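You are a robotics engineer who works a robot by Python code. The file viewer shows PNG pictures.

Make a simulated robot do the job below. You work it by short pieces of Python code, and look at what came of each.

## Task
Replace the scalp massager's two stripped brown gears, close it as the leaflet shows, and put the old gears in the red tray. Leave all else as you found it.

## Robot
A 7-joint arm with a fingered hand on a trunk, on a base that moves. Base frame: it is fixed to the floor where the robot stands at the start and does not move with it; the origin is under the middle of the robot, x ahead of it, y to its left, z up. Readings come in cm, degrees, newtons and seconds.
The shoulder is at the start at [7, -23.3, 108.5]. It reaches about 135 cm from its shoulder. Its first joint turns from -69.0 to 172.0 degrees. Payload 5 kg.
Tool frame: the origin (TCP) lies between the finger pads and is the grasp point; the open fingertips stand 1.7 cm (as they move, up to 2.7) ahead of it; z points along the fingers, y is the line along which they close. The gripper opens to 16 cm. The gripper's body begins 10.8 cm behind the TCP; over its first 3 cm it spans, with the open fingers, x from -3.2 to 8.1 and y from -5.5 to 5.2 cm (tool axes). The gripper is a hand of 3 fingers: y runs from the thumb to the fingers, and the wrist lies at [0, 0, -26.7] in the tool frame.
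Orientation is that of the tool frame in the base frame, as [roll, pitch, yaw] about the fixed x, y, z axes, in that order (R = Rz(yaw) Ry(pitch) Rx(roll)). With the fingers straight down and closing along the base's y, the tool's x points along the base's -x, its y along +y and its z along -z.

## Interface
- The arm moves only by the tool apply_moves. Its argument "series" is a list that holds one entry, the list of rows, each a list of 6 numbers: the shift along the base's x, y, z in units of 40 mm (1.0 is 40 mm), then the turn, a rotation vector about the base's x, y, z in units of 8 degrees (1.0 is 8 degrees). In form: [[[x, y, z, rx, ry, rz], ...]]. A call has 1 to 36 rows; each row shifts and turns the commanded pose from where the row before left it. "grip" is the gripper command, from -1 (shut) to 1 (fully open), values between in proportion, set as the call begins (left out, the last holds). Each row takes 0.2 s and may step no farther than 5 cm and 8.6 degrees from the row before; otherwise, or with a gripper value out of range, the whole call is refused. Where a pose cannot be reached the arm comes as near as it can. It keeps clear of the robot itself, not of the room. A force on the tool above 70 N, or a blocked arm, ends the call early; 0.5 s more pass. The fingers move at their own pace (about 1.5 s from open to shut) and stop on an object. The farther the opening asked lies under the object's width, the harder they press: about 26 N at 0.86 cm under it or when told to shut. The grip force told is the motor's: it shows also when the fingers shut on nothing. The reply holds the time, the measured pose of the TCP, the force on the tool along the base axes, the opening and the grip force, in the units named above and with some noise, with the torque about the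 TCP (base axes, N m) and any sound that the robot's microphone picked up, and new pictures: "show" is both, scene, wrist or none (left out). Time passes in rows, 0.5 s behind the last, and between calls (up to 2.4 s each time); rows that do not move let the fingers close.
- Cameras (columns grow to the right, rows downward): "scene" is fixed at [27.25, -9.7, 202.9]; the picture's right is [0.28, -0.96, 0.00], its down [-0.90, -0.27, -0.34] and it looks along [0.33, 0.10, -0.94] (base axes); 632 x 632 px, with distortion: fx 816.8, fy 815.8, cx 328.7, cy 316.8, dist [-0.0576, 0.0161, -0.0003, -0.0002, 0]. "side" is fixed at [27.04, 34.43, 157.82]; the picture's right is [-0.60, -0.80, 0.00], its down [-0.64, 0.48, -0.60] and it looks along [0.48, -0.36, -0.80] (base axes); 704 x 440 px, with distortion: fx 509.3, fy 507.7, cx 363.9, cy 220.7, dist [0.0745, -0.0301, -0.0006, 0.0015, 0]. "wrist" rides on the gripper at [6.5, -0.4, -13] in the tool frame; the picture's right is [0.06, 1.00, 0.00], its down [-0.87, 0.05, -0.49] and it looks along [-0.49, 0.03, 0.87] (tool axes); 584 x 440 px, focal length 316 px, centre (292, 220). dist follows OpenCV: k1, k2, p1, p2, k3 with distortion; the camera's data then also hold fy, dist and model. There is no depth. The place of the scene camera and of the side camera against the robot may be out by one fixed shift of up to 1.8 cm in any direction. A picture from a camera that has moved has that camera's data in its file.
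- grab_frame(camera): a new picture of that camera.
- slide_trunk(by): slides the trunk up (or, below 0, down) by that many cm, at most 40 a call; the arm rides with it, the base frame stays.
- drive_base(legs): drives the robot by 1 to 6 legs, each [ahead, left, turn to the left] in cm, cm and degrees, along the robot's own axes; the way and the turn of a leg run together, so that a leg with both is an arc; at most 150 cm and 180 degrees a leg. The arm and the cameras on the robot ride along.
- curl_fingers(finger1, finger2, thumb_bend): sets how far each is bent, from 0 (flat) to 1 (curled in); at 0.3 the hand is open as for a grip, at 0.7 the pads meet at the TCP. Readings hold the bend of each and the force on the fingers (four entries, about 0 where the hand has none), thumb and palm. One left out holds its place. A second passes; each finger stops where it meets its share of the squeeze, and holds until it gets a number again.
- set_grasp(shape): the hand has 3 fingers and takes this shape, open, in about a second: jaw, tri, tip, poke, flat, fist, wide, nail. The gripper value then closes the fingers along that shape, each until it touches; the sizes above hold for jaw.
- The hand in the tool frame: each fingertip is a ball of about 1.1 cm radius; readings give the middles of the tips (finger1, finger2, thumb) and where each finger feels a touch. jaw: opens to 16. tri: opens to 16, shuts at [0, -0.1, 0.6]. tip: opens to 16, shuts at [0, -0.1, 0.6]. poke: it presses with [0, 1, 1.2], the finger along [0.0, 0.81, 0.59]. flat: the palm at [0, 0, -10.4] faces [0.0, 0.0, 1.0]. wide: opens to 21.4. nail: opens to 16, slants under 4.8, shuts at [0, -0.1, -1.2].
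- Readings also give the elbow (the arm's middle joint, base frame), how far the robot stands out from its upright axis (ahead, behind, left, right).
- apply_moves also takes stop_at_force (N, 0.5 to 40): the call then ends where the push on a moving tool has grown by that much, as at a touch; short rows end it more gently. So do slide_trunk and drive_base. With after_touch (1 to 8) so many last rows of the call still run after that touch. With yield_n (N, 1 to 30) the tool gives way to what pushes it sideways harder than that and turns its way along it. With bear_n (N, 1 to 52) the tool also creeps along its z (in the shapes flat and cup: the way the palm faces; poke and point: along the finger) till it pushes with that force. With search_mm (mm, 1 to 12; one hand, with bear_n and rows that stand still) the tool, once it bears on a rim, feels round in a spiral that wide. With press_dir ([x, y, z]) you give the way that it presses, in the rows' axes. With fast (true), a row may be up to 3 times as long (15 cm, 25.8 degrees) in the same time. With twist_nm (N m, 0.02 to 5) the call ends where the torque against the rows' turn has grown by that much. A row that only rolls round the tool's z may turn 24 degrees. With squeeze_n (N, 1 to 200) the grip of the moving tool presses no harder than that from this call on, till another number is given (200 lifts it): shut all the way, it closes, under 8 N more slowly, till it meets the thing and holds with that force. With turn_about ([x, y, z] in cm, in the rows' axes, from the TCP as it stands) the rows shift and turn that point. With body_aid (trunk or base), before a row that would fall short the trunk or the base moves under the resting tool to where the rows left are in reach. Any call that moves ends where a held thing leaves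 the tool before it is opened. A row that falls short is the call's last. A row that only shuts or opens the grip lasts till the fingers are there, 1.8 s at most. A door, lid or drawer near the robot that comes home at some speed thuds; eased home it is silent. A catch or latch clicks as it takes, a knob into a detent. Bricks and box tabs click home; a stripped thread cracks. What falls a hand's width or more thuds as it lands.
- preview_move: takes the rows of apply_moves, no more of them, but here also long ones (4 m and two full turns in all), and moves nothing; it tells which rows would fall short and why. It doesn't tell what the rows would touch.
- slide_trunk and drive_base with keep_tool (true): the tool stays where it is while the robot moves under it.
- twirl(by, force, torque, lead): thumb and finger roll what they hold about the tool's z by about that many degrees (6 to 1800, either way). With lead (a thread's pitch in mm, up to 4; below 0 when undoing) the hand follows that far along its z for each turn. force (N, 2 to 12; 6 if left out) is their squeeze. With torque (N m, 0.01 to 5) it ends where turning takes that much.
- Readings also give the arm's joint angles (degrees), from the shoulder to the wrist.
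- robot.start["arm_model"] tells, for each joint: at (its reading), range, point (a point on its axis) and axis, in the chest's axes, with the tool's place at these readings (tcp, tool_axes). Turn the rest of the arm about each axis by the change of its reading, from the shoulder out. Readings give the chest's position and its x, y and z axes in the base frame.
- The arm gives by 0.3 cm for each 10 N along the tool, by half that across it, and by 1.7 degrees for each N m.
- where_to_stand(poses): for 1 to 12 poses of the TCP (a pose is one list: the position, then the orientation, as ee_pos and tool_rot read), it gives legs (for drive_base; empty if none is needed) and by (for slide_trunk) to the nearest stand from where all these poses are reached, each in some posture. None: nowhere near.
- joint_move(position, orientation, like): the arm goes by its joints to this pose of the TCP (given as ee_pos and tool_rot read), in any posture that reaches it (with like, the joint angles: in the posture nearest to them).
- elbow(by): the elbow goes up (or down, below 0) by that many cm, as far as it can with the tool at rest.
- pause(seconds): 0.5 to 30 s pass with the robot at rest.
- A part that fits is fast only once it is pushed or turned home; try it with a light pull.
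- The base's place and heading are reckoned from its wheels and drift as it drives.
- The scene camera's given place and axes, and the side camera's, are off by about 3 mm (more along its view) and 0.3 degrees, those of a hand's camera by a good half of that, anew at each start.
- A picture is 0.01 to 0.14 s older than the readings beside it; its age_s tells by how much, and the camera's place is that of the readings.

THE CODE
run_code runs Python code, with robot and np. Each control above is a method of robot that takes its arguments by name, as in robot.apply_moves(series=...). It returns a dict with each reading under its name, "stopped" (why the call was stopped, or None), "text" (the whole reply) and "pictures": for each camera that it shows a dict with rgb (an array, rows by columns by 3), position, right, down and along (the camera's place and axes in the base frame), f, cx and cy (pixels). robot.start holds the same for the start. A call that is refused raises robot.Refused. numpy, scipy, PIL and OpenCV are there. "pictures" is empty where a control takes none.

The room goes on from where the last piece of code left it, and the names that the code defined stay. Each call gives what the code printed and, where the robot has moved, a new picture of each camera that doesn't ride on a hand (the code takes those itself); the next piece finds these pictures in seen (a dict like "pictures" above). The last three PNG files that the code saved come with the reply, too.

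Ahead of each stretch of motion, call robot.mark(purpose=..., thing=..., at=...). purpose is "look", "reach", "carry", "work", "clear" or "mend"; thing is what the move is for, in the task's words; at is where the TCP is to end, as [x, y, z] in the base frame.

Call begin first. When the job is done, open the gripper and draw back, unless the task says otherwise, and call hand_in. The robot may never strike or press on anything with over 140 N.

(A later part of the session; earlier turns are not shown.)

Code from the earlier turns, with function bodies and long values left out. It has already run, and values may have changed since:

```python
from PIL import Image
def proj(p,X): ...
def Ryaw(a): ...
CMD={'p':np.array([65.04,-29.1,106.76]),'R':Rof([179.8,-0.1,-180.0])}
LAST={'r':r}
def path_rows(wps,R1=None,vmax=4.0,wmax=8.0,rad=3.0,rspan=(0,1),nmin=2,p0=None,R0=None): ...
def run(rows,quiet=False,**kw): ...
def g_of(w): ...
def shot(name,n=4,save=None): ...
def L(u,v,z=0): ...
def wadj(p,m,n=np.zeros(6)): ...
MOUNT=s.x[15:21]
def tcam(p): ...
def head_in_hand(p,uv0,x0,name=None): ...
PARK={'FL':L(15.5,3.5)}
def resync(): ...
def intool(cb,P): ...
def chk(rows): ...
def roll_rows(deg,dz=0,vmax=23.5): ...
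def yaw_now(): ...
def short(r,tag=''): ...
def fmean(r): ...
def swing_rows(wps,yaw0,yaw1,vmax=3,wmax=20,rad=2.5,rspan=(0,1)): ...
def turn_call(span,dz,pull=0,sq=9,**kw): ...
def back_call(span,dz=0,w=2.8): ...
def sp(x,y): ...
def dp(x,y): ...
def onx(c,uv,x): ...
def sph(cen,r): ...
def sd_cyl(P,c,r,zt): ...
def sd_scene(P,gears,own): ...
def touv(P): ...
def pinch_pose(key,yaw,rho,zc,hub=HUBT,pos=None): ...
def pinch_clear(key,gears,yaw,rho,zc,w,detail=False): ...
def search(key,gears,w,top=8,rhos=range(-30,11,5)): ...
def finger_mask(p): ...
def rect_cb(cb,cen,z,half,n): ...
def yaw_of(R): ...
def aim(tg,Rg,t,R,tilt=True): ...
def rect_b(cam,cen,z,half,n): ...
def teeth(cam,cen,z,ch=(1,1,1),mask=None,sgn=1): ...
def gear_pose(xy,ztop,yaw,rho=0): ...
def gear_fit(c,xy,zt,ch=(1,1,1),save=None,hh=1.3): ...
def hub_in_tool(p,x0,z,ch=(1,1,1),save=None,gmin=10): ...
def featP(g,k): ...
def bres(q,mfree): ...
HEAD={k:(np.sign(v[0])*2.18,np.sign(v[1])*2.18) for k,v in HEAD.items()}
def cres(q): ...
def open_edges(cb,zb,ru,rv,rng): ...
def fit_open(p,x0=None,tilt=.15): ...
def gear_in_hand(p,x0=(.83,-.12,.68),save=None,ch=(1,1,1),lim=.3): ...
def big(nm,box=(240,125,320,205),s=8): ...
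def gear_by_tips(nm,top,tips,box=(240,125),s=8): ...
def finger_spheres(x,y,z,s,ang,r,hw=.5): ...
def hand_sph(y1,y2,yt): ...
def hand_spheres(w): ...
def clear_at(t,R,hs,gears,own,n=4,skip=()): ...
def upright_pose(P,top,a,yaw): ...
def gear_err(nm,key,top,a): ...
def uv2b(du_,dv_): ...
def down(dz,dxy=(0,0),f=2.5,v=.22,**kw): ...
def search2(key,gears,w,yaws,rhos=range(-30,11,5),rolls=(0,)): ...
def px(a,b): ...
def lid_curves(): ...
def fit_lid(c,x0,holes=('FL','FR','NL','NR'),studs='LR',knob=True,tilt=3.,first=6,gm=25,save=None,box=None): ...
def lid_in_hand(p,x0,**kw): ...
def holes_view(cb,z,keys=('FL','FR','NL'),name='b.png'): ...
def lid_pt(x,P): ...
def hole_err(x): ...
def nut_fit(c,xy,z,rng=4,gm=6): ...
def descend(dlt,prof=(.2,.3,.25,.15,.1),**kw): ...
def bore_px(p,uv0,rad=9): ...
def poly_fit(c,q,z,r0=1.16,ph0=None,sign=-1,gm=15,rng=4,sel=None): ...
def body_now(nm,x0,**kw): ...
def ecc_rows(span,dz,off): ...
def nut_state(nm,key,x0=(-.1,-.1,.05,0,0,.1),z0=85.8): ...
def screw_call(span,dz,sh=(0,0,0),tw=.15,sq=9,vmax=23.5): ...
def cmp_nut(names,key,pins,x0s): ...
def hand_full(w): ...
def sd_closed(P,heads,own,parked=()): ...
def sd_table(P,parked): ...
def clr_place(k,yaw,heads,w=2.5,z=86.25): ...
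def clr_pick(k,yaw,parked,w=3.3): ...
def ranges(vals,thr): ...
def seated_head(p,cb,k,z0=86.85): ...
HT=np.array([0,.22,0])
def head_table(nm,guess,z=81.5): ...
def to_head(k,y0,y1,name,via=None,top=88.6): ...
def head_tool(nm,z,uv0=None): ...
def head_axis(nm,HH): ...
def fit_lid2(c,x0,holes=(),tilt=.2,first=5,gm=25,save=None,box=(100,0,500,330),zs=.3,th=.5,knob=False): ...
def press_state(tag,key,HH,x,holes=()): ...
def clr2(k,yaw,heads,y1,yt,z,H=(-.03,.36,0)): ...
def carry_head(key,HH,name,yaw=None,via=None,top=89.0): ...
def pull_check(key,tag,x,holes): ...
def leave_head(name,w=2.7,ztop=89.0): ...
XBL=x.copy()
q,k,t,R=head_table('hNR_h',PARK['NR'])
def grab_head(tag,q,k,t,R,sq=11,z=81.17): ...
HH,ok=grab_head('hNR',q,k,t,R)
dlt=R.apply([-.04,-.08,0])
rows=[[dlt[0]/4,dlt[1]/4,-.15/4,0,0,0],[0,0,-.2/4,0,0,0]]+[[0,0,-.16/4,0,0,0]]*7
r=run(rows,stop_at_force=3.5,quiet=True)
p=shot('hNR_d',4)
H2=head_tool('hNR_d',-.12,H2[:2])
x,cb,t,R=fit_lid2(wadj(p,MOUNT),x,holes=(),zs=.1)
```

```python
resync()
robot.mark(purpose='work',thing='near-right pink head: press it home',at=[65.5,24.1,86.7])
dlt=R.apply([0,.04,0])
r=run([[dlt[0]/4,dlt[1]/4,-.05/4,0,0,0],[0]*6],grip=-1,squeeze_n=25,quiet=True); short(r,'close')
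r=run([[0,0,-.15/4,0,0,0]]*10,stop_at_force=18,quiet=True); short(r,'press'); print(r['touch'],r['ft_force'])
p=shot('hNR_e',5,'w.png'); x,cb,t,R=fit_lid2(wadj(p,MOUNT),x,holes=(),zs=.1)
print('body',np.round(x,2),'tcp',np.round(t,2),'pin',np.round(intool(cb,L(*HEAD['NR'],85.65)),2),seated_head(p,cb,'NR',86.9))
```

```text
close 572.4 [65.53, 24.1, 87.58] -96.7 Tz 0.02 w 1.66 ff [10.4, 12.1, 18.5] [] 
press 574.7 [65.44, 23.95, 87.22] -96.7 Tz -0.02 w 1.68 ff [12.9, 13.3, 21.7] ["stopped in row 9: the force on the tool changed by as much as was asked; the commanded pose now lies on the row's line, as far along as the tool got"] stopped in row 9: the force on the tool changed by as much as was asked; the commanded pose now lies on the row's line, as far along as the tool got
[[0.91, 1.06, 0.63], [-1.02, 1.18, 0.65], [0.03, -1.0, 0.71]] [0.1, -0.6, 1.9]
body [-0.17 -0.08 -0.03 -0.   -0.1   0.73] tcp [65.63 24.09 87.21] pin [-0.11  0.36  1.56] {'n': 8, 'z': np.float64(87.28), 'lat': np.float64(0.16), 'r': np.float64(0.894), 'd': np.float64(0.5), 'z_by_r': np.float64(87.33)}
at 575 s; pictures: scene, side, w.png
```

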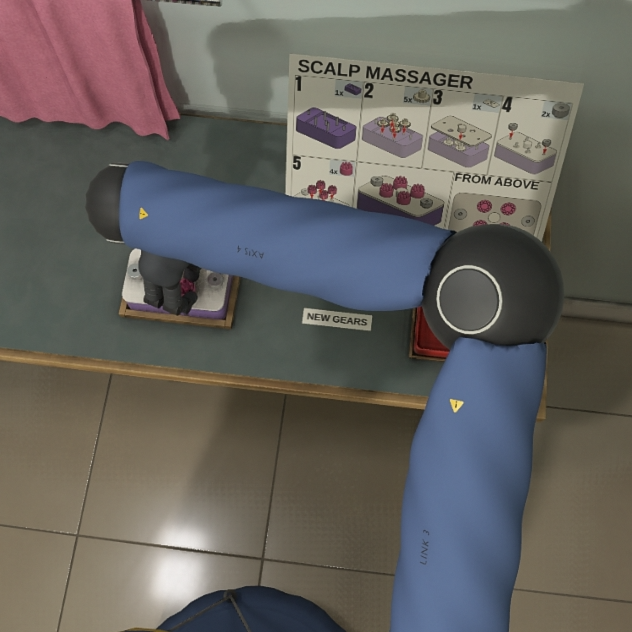

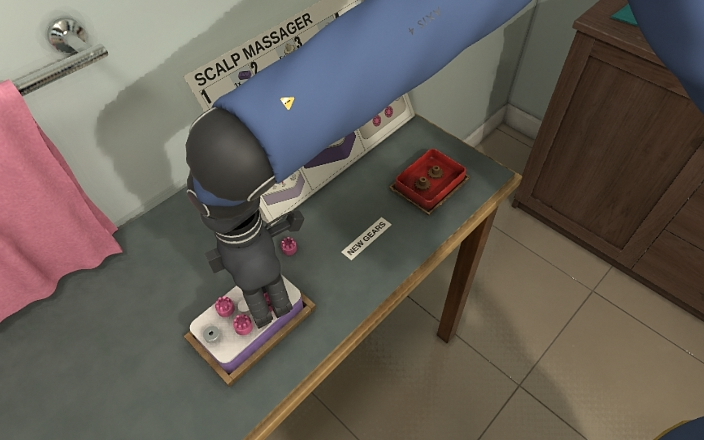

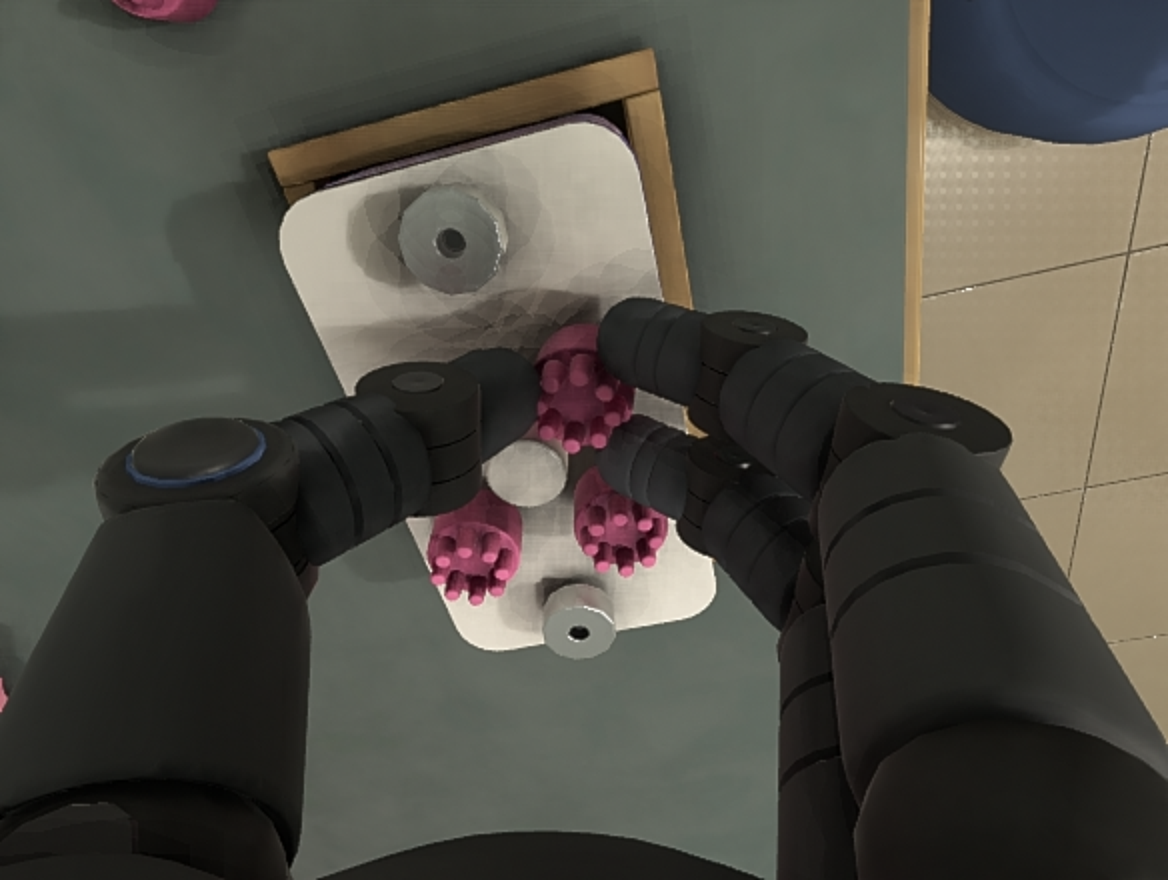

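```python
H2=head_tool('hNR_e',-.1,H2[:2]); c=tcam(p)
ce,a,n=head_in_hand(p,proj(c,H2),np.r_[H2,.02,.05],'b.png'); print(np.round(ce,2),np.round(a,3),R.inv().apply([0,0,-1]))
print(LAST['r']['ft_torque'],LAST['r']['fingertips'])
```

```text
hNR_e ring in tool [-0.132  0.189  0.86 ] 8 z by r 0.38
[-0.12  0.11 -0.06] [0.01  0.141 0.99 ] [-1.68678359e-03  5.02241106e-04  9.99998451e-01]
[-0.01, -0.09, -0.02] [[1.52, 1.53, 0.45], [-1.52, 1.74, 0.49], [-0.01, -1.82, 0.41]]
at 575 s; pictures: b.png
```

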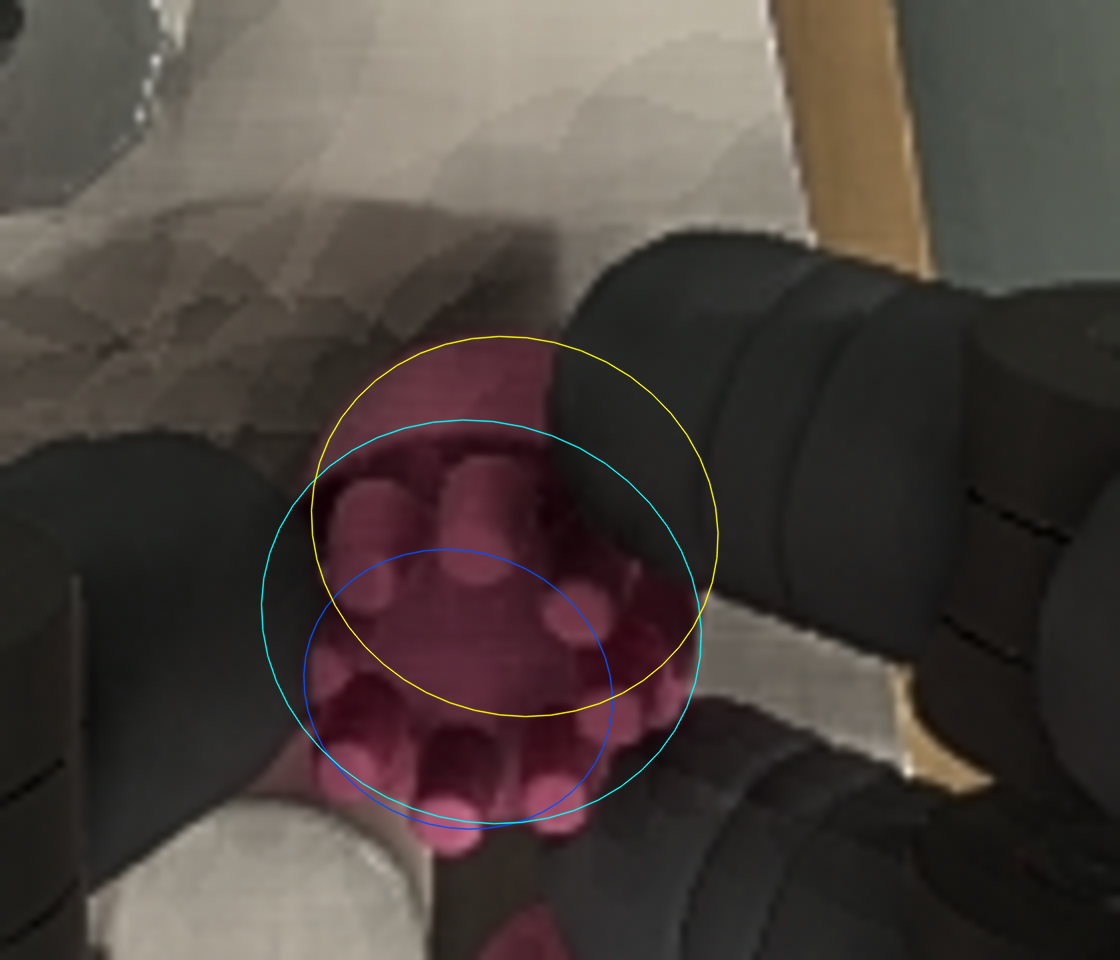

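```python
resync()
robot.mark(purpose='mend',thing='near-right pink head: cocked on its pin, grip anew',at=[65.45,24.0,86.85])
dlt=R.apply([-.07,.08,0])
r=run([[0]*6,[dlt[0]/4,dlt[1]/4,-.15/4,0,0,0],[0,0,-.17/4,0,0,0]],grip=g_of(2.8),quiet=True); short(r,'open'); print(r.get('touch'))
p=shot('hNR_f',8); x,cb,t,R=fit_lid2(wadj(p,MOUNT),x,holes=(),zs=.1); s_=seated_head(p,cb,'NR',87.3)
print('body',np.round(x,2),'tcp',np.round(t,2),'pin',np.round(intool(cb,L(*HEAD['NR'],85.65)),2),s_)
H2=head_tool('hNR_f',t[2]-87.3,H2[:2]); c=tcam(p)
ce,a,n=head_in_hand(p,proj(c,H2),np.r_[H2,.0,.05],'b.png'); print(np.round(ce,2),np.round(a,3))
```

```text
open 576.6 [65.42, 24.34, 86.79] -96.7 Tz -0.01 w 2.86 ff [0.0, 0.1, 0.0] [] 
None
body [-0.14  0.11  0.07 -0.03 -0.12  0.75] tcp [65.5  24.24 86.75] pin [0.02 0.21 1.1 ] {'n': 8, 'z': np.float64(87.29), 'lat': np.float64(0.02), 'r': np.float64(0.899), 'd': np.float64(0.51), 'z_by_r': np.float64(87.41)}
hNR_f ring in tool [0.027 0.19  0.899] 8 z by r -0.64
[ 0.04  0.19 -0.56] [-0.006  0.024  1.   ]
at 577 s; pictures: scene, side, b.png
```

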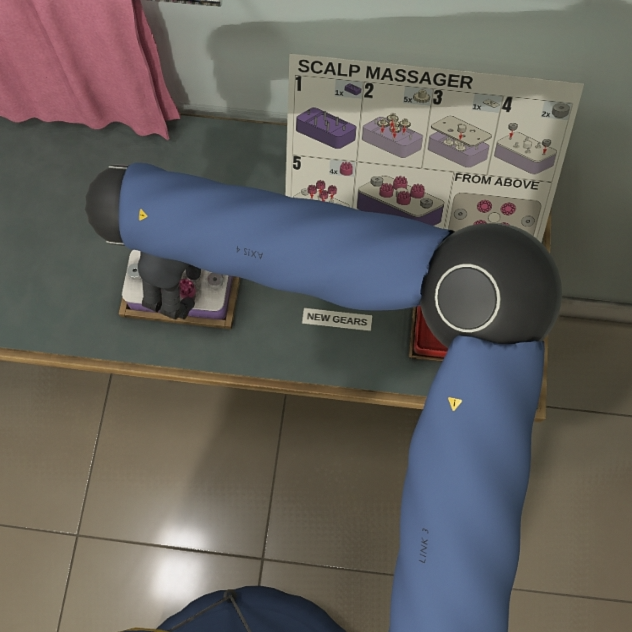

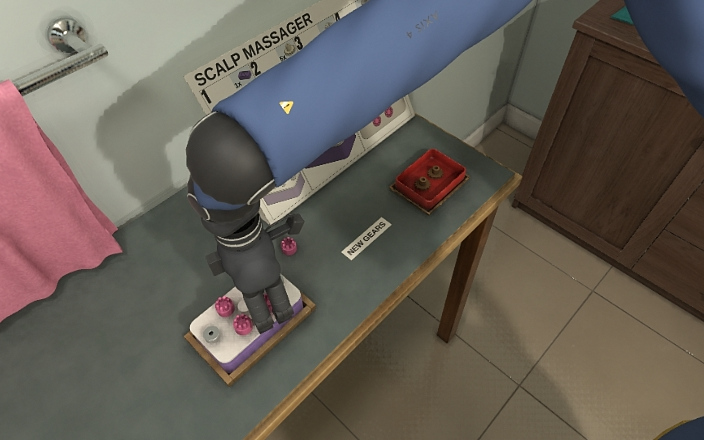

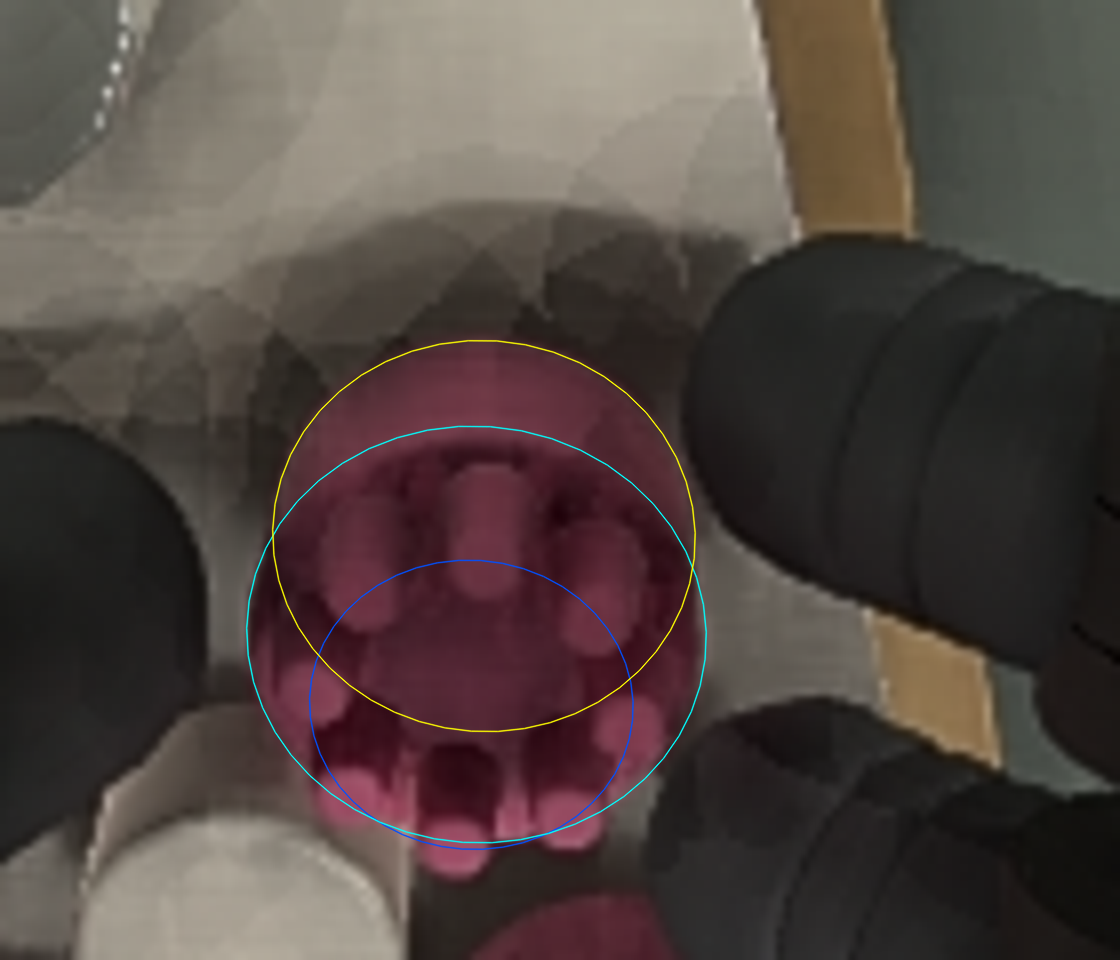

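```python
robot.mark(purpose='work',thing='near-right pink head: press it home',at=[65.5,24.3,86.35])
dlt=R.apply([.03,-.1,0])
r=run([[dlt[0]/4,dlt[1]/4,.13/4,0,0,0],[0]*6,[0]*6,[0]*6],grip=-1,squeeze_n=25,quiet=True); short(r,'close'); print(r['touch'])
r=run([[0,0,-.15/4,0,0,0]]*9,stop_at_force=19,quiet=True); short(r,'press'); print(r['touch'],r['ft_force'])
p=shot('hNR_g2',5,'w.png'); x,cb,t,R=fit_lid2(wadj(p,MOUNT),x,holes=(),zs=.1)
print('body',np.round(x,2),'tcp',np.round(t,2),'pin',np.round(intool(cb,L(*HEAD['NR'],85.65)),2),seated_head(p,cb,'NR',86.9))
```

```text
close 577.9 [65.38, 24.2, 86.9] -96.7 Tz 0.02 w 1.95 ff [6.9, 7.8, 13.7] ['mean force: [-1.03, 0.13, 0.34]'] 
[[0.94, 1.3, 0.61], [-0.97, 1.17, 0.6], [-0.01, -1.07, 0.48]]
press 580.0 [65.54, 24.1, 86.23] -96.8 Tz 0.03 w 1.89 ff [14.4, 14.6, 24.8] ['heard: snap'] 
[[0.87, 1.35, 0.51], [-0.97, 1.21, 0.61], [0.08, -1.04, 0.27]] [-0.8, -1.8, 18.0]
body [-0.09  0.01  0.02  0.01 -0.07  0.7 ] tcp [65.57 24.19 86.21] pin [-0.02  0.28  0.56] {'n': 8, 'z': np.float64(86.83), 'lat': np.float64(-0.04), 'r': np.float64(0.895), 'd': np.float64(0.52), 'z_by_r': np.float64(86.9)}
at 580 s; pictures: scene, side, w.png
```

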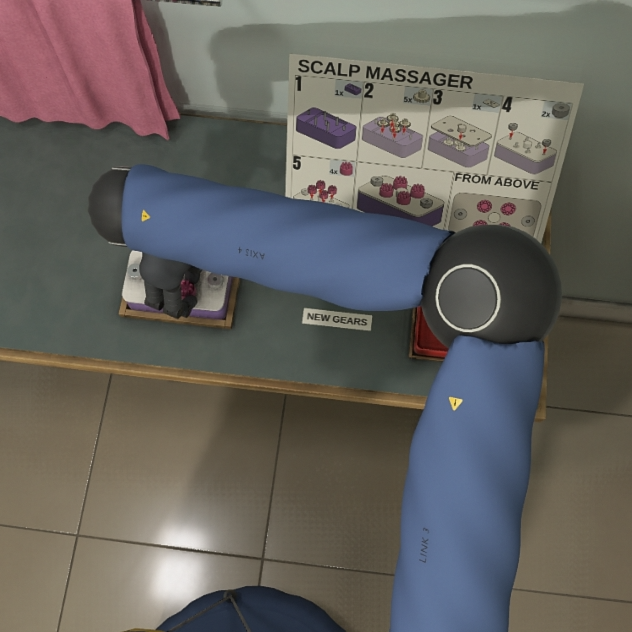

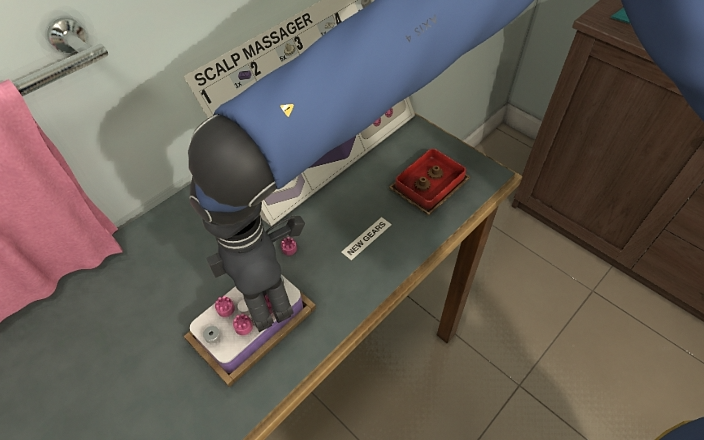

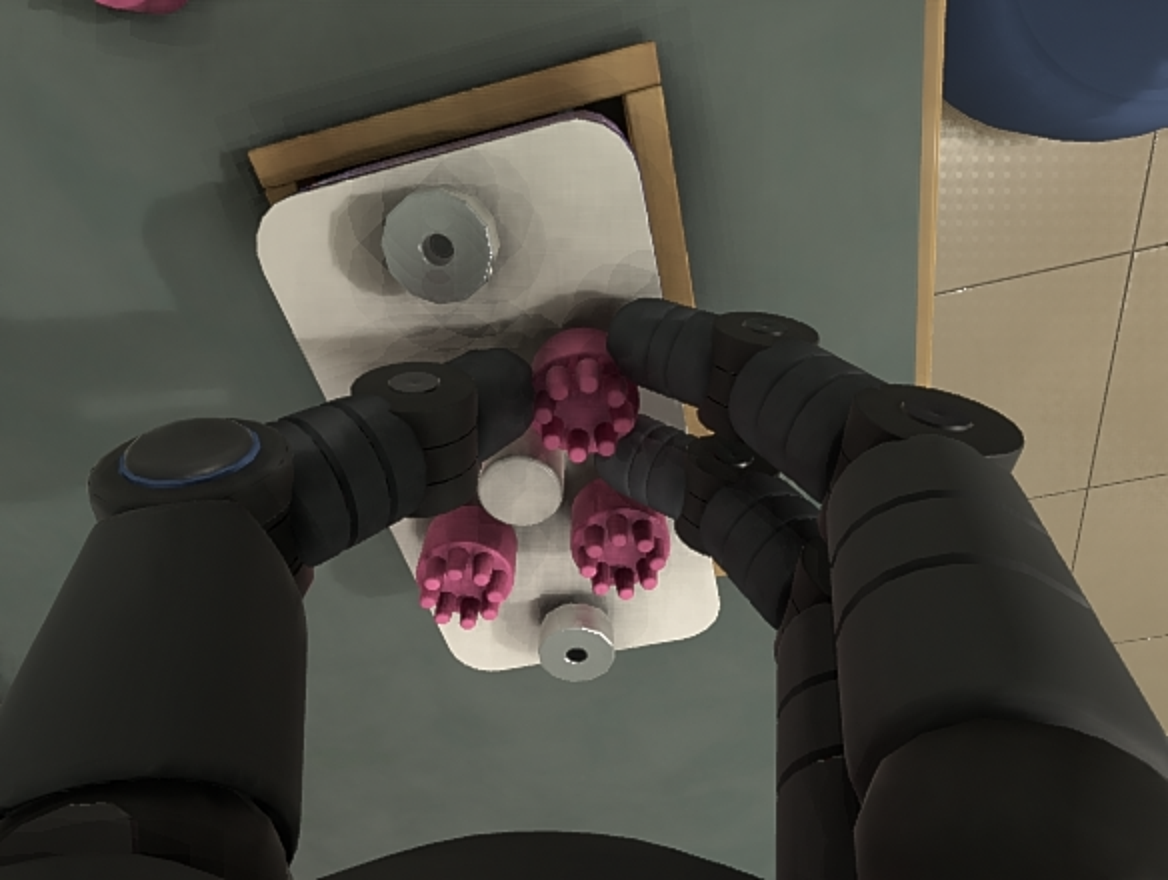

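```python
fz,s_,x=pull_check('NR','hNR_pull',x,())
if fz<-1.5 and s_['z']<86.95:
    r=leave_head('near-right pink head'); p=shot('hNR_done',4); x,cb,t,R=fit_lid2(wadj(p,MOUNT),x,holes=(),zs=.3); print(np.round(x,2),seated_head(p,cb,'NR',86.85),t)
    XBL=x.copy(); XBL[2:5]=[.03,0,0]
    rows=to_head('FR',83,122,'far-right pink head',top=89.7); print(len(rows))
    r=run(rows,grip=g_of(3.3),quiet=True); short(r,'hover')
    p=shot('hFR_h',4,'w.png'); q,k,t,R=head_table('hFR_h',PARK['FR'])
```

```text
pull 581.9 [65.55, 24.26, 86.67] -96.8 Tz -0.02 w 1.86 ff [10.4, 13.0, 20.7] ['mean force: [0.58, 0.43, -0.14]'] 
pull 582.8 [65.54, 24.21, 86.67] -96.8 Tz 0.01 w 1.83 ff [10.3, 12.7, 20.6] ['mean force: [1.17, 0.75, 0.02]'] 
[-0.1   0.09  0.22 -1.32  0.74  0.69] [65.55 24.15 86.42] {'n': 8, 'z': np.float64(86.85), 'lat': np.float64(-0.03), 'r': np.float64(0.895), 'd': np.float64(0.55), 'z_by_r': np.float64(86.92)}
at 583 s; pictures: scene, side
```

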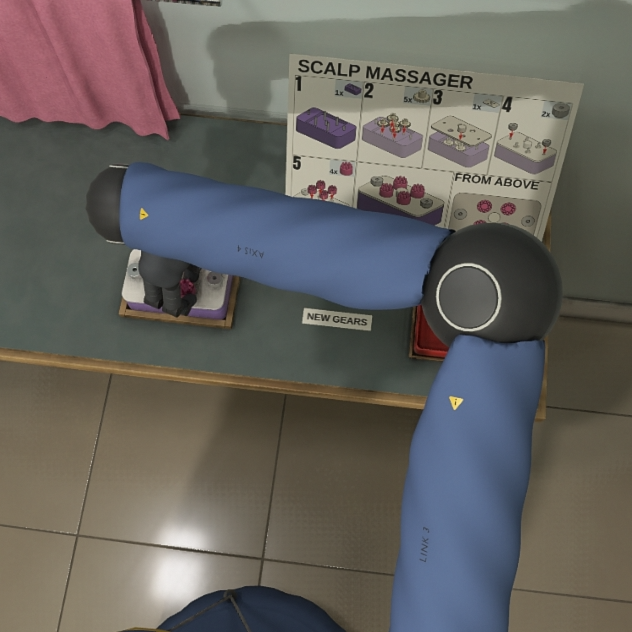

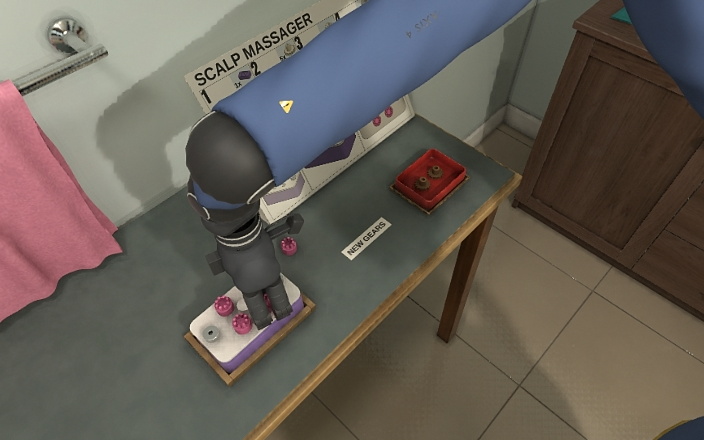

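```python
r=run([[0,0,-.15/4,0,0,0],[0,0,-.13/4,0,0,0],[0,0,-.08/4,0,0,0],[0]*6,[0]*6],quiet=True); short(r,'down')
p=shot('hNR_set',3); x,cb,t,R=fit_lid2(wadj(p,MOUNT),x*[1,1,.3,.3,.3,1],holes=(),zs=.3,tilt=.5); print(np.round(x,2),np.round(t,2),seated_head(p,cb,'NR',86.85))
if x[2]<.12 and abs(x[3])<.6:
    r=leave_head('near-right pink head'); p=shot('hNR_done',4); x,cb,t,R=fit_lid2(wadj(p,MOUNT),x,holes=(),zs=.3); print(np.round(x,2),seated_head(p,cb,'NR',86.85),t,r['ft_force'])
    XBL=x.copy(); XBL[2:5]=[.03,0,0]
    rows=to_head('FR',83,122,'far-right pink head',top=89.7); print(len(rows))
    r=run(rows,grip=g_of(3.3),quiet=True); short(r,'hover')
    p=shot('hFR_h',4,'w.png'); q,k,t,R=head_table('hFR_h',PARK['FR'])
```

```text
down 583.9 [65.46, 24.24, 86.46] -96.8 Tz -0.01 w 1.83 ff [12.2, 13.0, 20.1] ['mean force: [-1.01, -0.93, 0.31]'] 
[-0.11  0.06  0.08 -0.14  0.31  0.64] [65.57 24.18 86.39] {'n': 8, 'z': np.float64(86.86), 'lat': np.float64(-0.02), 'r': np.float64(0.894), 'd': np.float64(0.52), 'z_by_r': np.float64(86.92)}
open 586.5 [65.5, 24.17, 88.92] -96.8 Tz 0.01 w 2.61 ff [0.0, 0.0, 0.0] [] 
None
[-0.02  0.05  0.02 -0.04 -0.11  0.62] {'n': 7, 'z': np.float64(86.81), 'lat': np.float64(-0.03), 'r': np.float64(0.89), 'd': np.float64(0.43), 'z_by_r': np.float64(86.82)} [65.53477683 24.1390842  88.87769459] [-1.0, -0.9, -0.3]
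9
hover 588.7 [76.03, 14.34, 84.08] -57.9 Tz -0.02 w 3.2 ff [0.0, 0.0, 0.1] [] 
hFR_h ring [75.868 14.28   0.897] 8 z by r 81.59 in tool [-0.05  0.26  2.58]
at 589 s; pictures: scene, side, w.png
```

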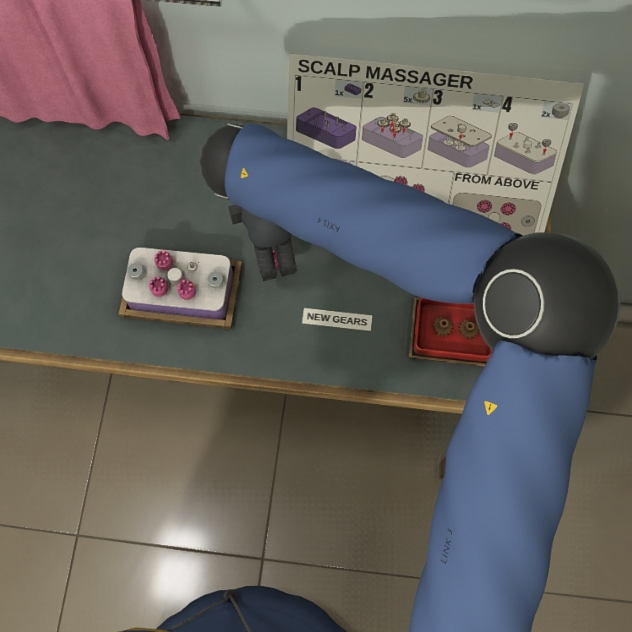

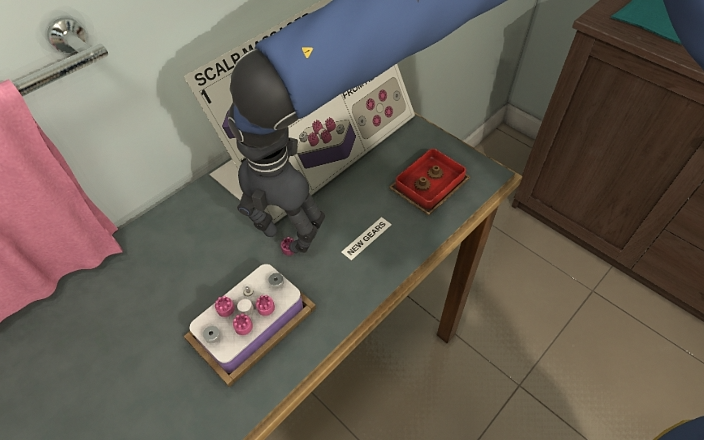

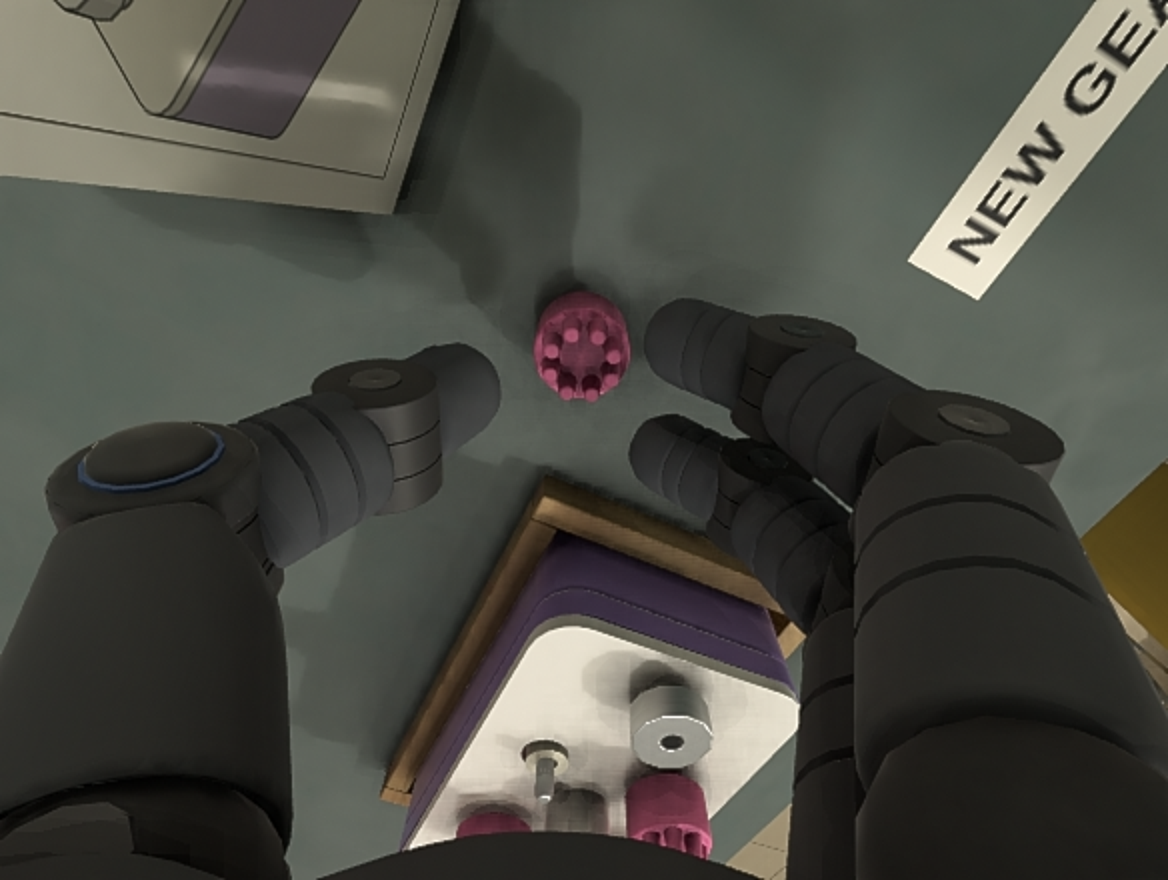

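```python
def carry_head(key,HH,name,yaw=None,top=89.6):
    R1=CMD['R'] if yaw is None else Ryaw(yaw); tg=L(*HEAD[key],85.65+.6+2.33)+XBL[:3]-R1.apply(HH); tg[:2]-=(np.array(LAST['r']['ee_pos'])-CMD['p'])[:2]*.5
    robot.mark(purpose='carry',thing=name+' onto its pin',at=[tg[0],tg[1],86.35])
    p0=CMD['p']+[0,0,.3]; d=(tg-p0)[:2]; d/=np.linalg.norm(d)
    rows,_,_=path_rows([np.r_[p0[:2]+d*.5,top-.8],np.r_[tg[:2],top+.2],tg],R1,vmax=2.4,rad=2.0,p0=p0,rspan=(.35,.85))
    rows=np.r_[[[0,0,.1/4,0,0,0],[0,0,.2/4,0,0,0]],rows]; chk(rows)
    r=run(rows,quiet=True); short(r,'hover'); print(r['touch']); return r
HH,ok=grab_head('hFR',q,k,t,R,z=81.08)
if ok:
    r=carry_head('FR',HH,'far-right pink head',yaw=162.6)
    p=shot('hFR_c',8,'w.png'); H2=head_tool('hFR_c',HH[2],HH[:2]); ce,a=head_axis('hFR_c',H2)
    x,cb,t,R=fit_lid2(wadj(p,MOUNT),XBL,holes=(),zs=.1); print(np.round(x,2),t,yaw_of(R),'pin',np.round(intool(cb,L(*HEAD['FR'],85.65)),2))
    for k_ in('NL','FL','NR'): print(k_,seated_head(p,cb,k_,86.8))
```

```text
down 590.0 [76.13, 14.19, 81.23] -57.9 Tz 0.0 w 3.2 ff [0.0, 0.6, 0.1] [] 
[-0.4, 0.1, 0.5]
hFR_p ring [75.896 14.141  0.89 ] 8 z by r 81.48 in tool [-0.04  0.24 -0.28]
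close 591.6 [76.14, 14.2, 81.21] -57.9 Tz 0.01 w 1.8 ff [4.9, 5.1, 9.3] ['mean force: [-0.1, 0.06, 0.48]'] 
[[0.83, 1.28, 0.55], [-1.0, 1.24, 0.5], [-0.02, -1.08, 0.37]] [[1.49, 1.91, 0.61], [-1.55, 1.8, 0.53], [0.0, -1.98, 0.33]]
hFR_p free fit [-0.02  0.25 -0.33] axis [-0.005  0.001  1.   ] 8
hFR_g ring in tool [-0.088  0.284  0.908] 8 z by r -0.51
hFR_g free fit [-0.    0.28 -0.45] axis [-0.028  0.007  1.   ] 8
hover 595.2 [69.81, 25.34, 88.29] -17.7 Tz 0.0 w 1.79 ff [4.9, 5.3, 9.1] [] 
[[0.88, 1.41, 0.52], [-0.98, 1.21, 0.55], [0.03, -1.04, 0.42]]
hFR_c ring in tool [-0.081  0.295  0.915] 8 z by r -0.60
hFR_c free fit [-0.    0.29 -0.42] axis [-0.043  0.013  0.999] 8
[-0.1   0.07  0.05  0.17 -0.08  0.6 ] [69.85380796 25.26858111 88.2244501 ] 161.68544745016868 pin [-0.15  0.34  2.58]
NL {'n': 8, 'z': np.float64(86.84), 'lat': np.float64(-0.02), 'r': np.float64(0.894), 'd': np.float64(0.88), 'z_by_r': np.float64(86.91)}
FL None
NR {'n': 5, 'z': np.float64(86.87), 'lat': np.float64(-0.05), 'r': np.float64(0.909), 'd': np.float64(0.75), 'z_by_r': np.float64(87.17)}
at 595 s; pictures: scene, side, b.png, w.png
```

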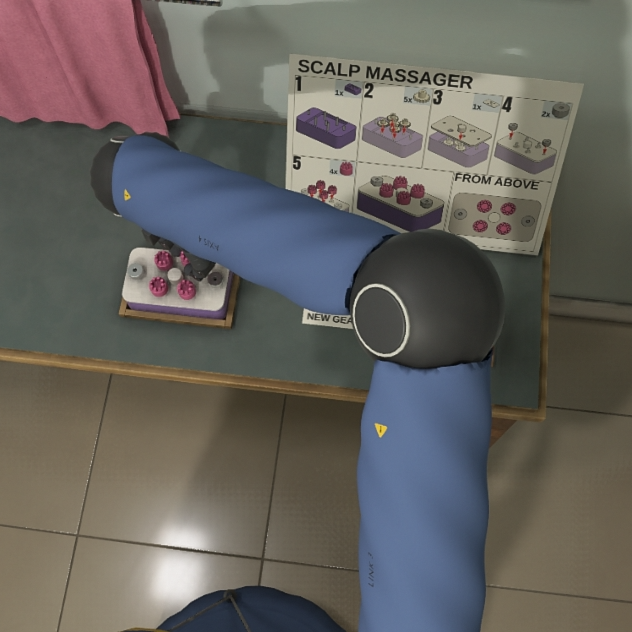

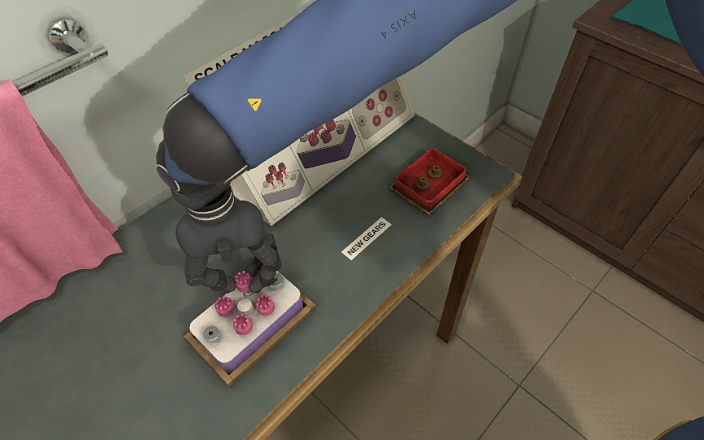

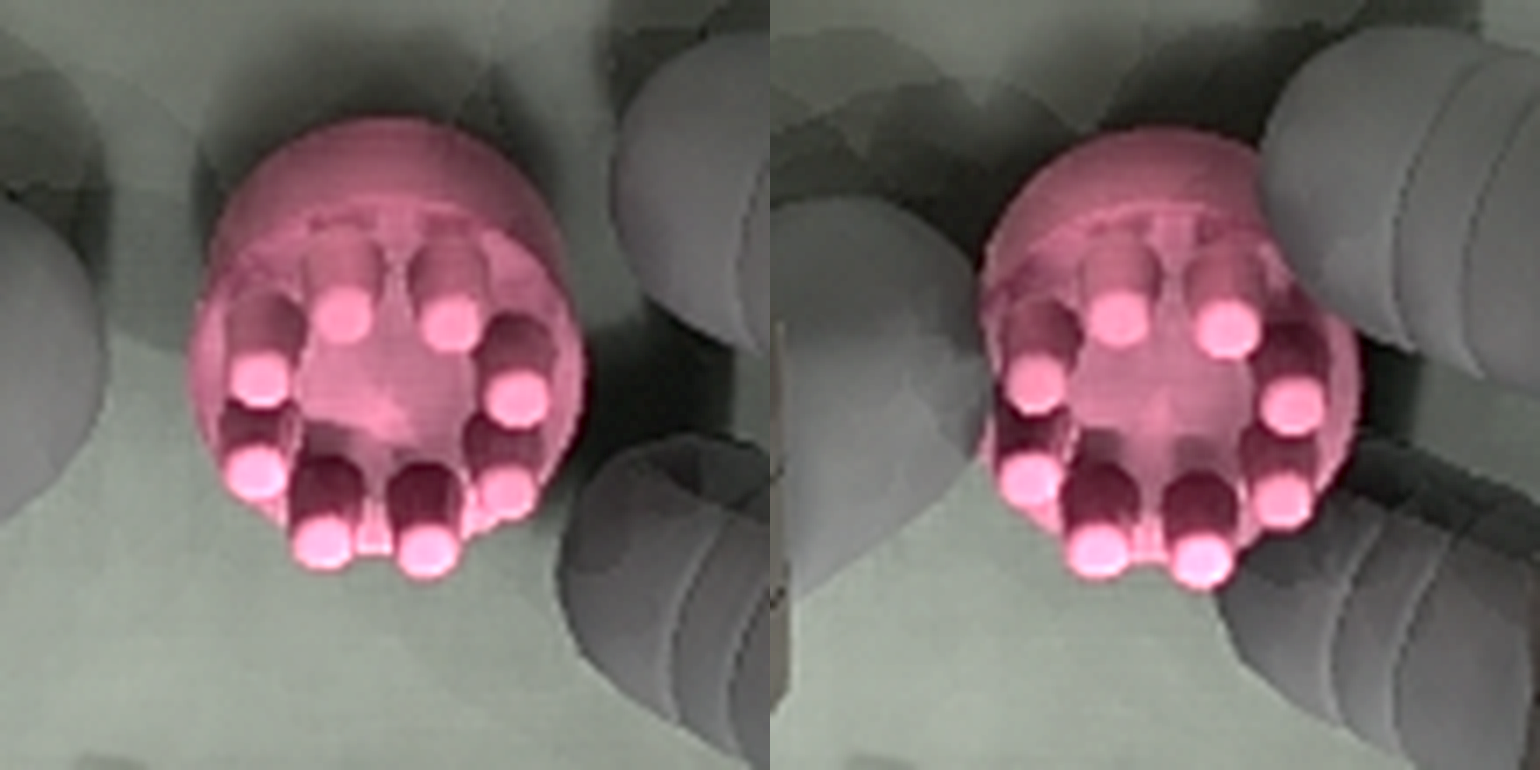

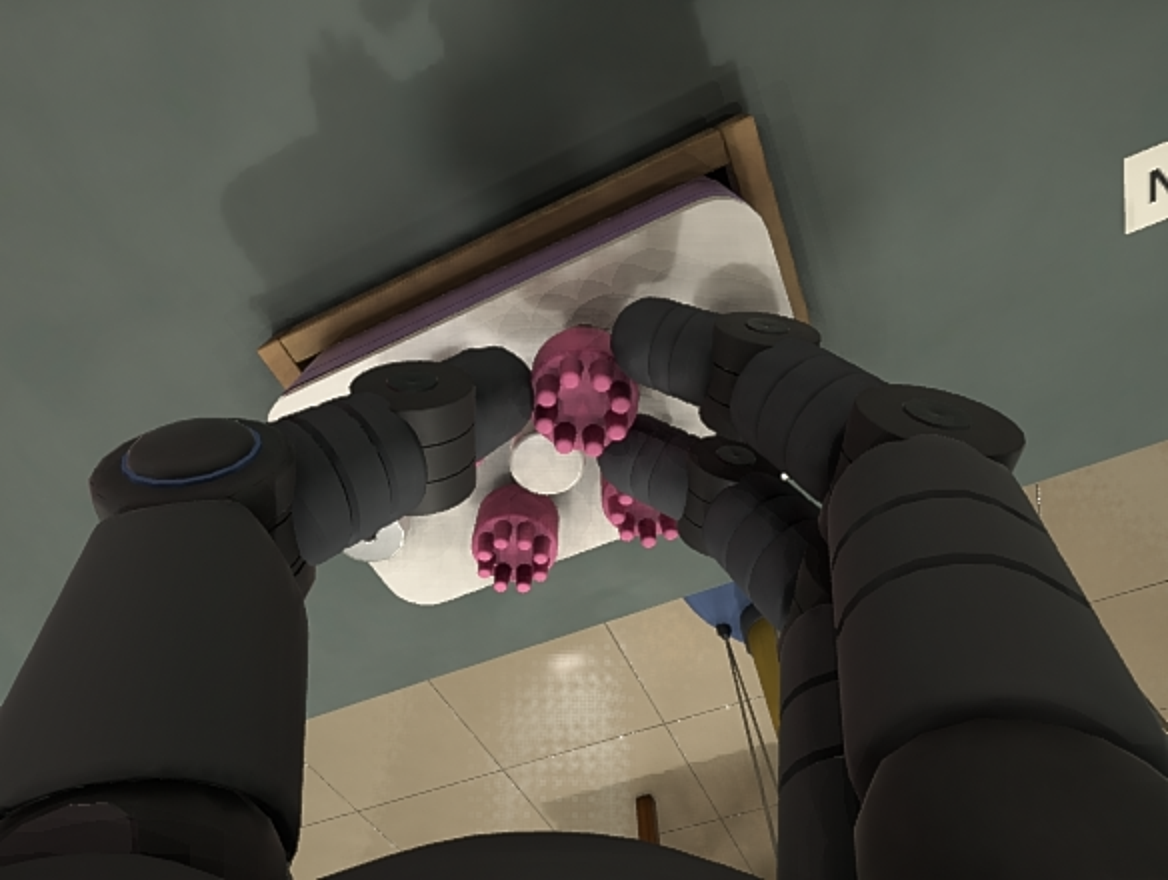

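```python
dlt=R.apply([-.02,.04,0])
rows=[[dlt[0]/4,dlt[1]/4,-.15/4,0,0,0],[0,0,-.2/4,0,0,0]]+[[0,0,-.16/4,0,0,0]]*7
r=run(rows,stop_at_force=3.5,quiet=True); short(r,'down'); print(r['touch'],r['ft_force'])
p=shot('hFR_d',5,'w.png'); H2=head_tool('hFR_d',-.35,H2[:2]); head_axis('hFR_d',H2)
x,cb,t,R=fit_lid2(wadj(p,MOUNT),x,holes=(),zs=.1); print(np.round(x,2),t,'pin',np.round(intool(cb,L(*HEAD['FR'],85.65)),2),seated_head(p,cb,'FR',87.45))
```

```text
down 597.7 [69.73, 25.24, 87.01] -17.7 Tz 0.03 w 1.76 ff [5.8, 5.1, 8.8] ["stopped in row 9: the force on the tool changed by as much as was asked; the commanded pose now lies on the row's line, as far along as the tool got"] stopped in row 9: the force on the tool changed by as much as was asked; the commanded pose now lies on the row's line, as far along as the tool got
[[0.85, 1.24, 0.46], [-1.01, 1.11, 0.47], [-0.06, -1.05, 0.36]] [0.2, -1.4, -2.6]
hFR_d ring in tool [-0.081  0.285  0.906] 8 z by r -0.55
hFR_d free fit [-0.04  0.28 -0.43] axis [-0.035  0.025  0.999] 8
[-0.09  0.06  0.    0.3  -0.02  0.67] [69.76214628 25.23442079 87.0603524 ] pin [-0.08  0.28  1.41] {'n': 8, 'z': np.float64(87.4), 'lat': np.float64(0.01), 'r': np.float64(0.908), 'd': np.float64(0.52), 'z_by_r': np.float64(87.65)}
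at 598 s; pictures: scene, side, w.png
```

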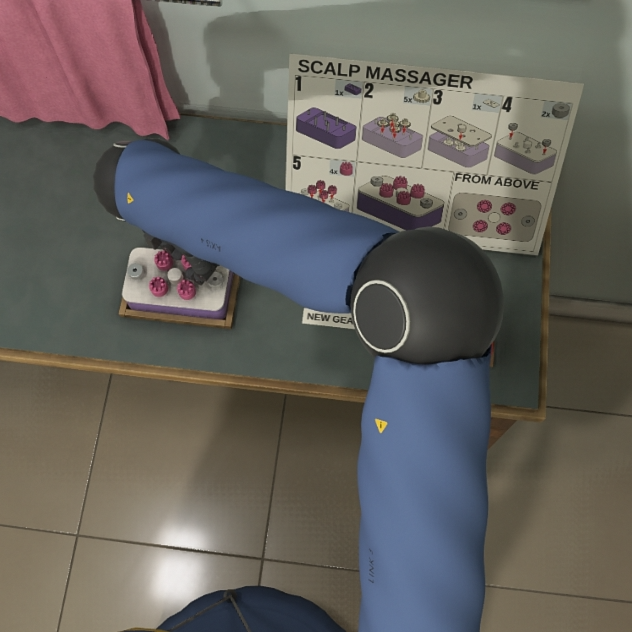

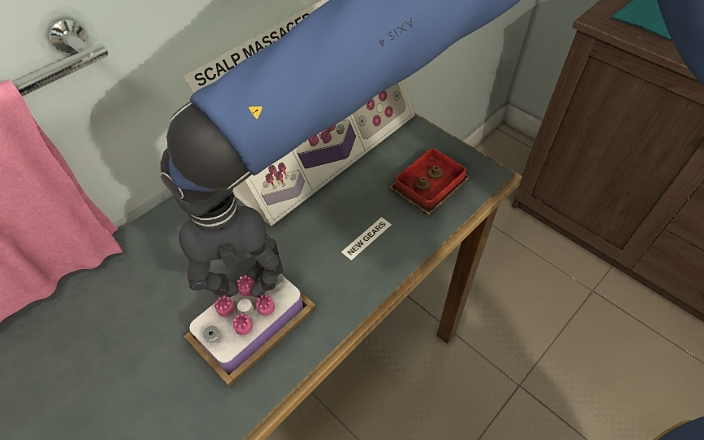

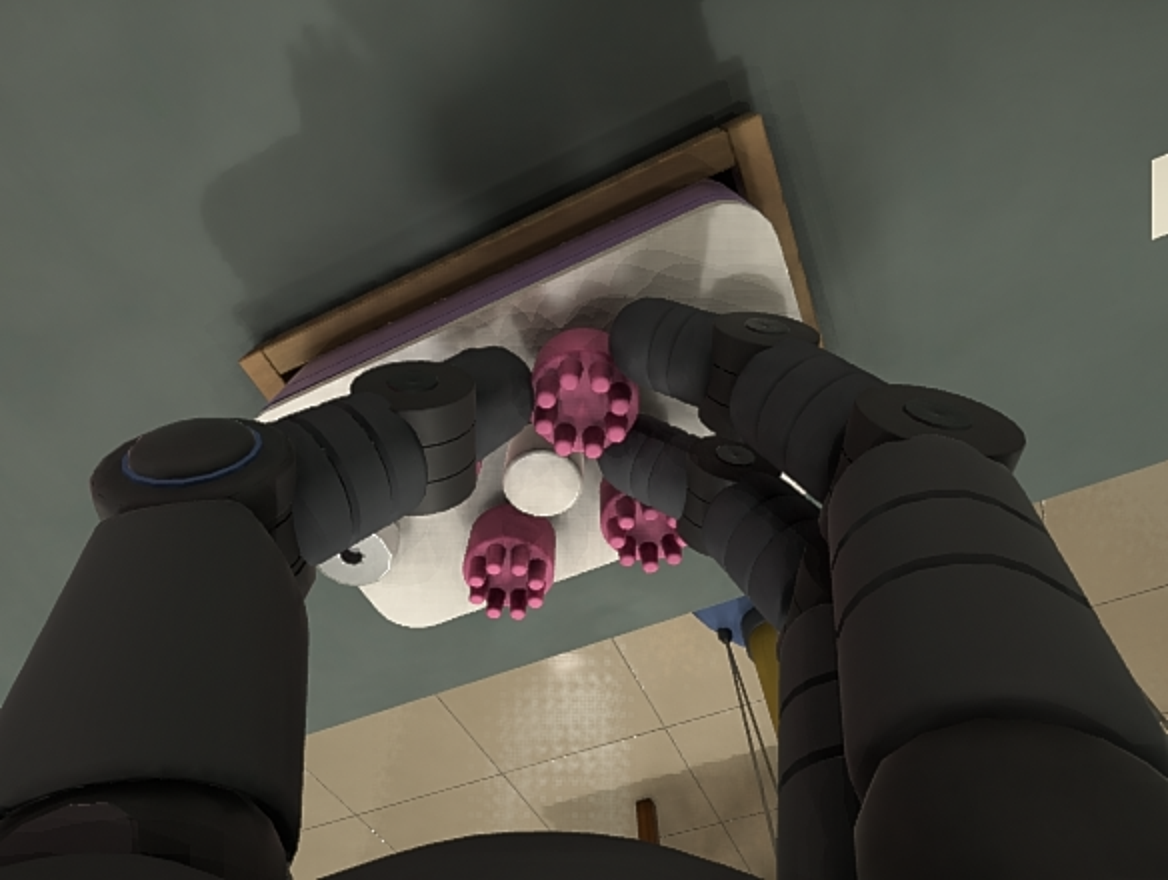

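```python
resync()
robot.mark(purpose='work',thing='far-right pink head: press it home',at=[69.73,25.24,86.3])
r=run([[0,0,-.07/4,0,0,0],[0]*6],grip=-1,squeeze_n=25,quiet=True); short(r,'close')
r=run([[0,0,-.15/4,0,0,0]]*9,stop_at_force=19,quiet=True); short(r,'press'); print(r['touch'],r['ft_force'])
p=shot('hFR_e',5,'w.png'); x,cb,t,R=fit_lid2(wadj(p,MOUNT),x,holes=(),zs=.1)
print('body',np.round(x,2),'tcp',np.round(t,2),'pin',np.round(intool(cb,L(*HEAD['FR'],85.65)),2),seated_head(p,cb,'FR',86.9))
```

```text
close 598.4 [69.73, 25.39, 87.06] -17.7 Tz 0.04 w 1.73 ff [11.8, 12.3, 22.7] [] 
press 600.4 [69.65, 25.4, 86.03] -17.8 Tz -0.06 w 1.73 ff [11.9, 15.1, 26.6] ['heard: snap'] 
[[1.03, 1.15, 0.29], [-0.99, 1.19, 0.46], [-0.11, -1.15, 0.17]] [-0.6, 0.6, 11.5]
body [-0.16  0.15 -0.09  0.18 -0.09  0.77] tcp [69.78 25.27 86.1 ] pin [-0.09  0.33  0.46] {'n': 8, 'z': np.float64(86.8), 'lat': np.float64(-0.04), 'r': np.float64(0.899), 'd': np.float64(0.54), 'z_by_r': np.float64(86.92)}
at 600 s; pictures: scene, side, w.png
```

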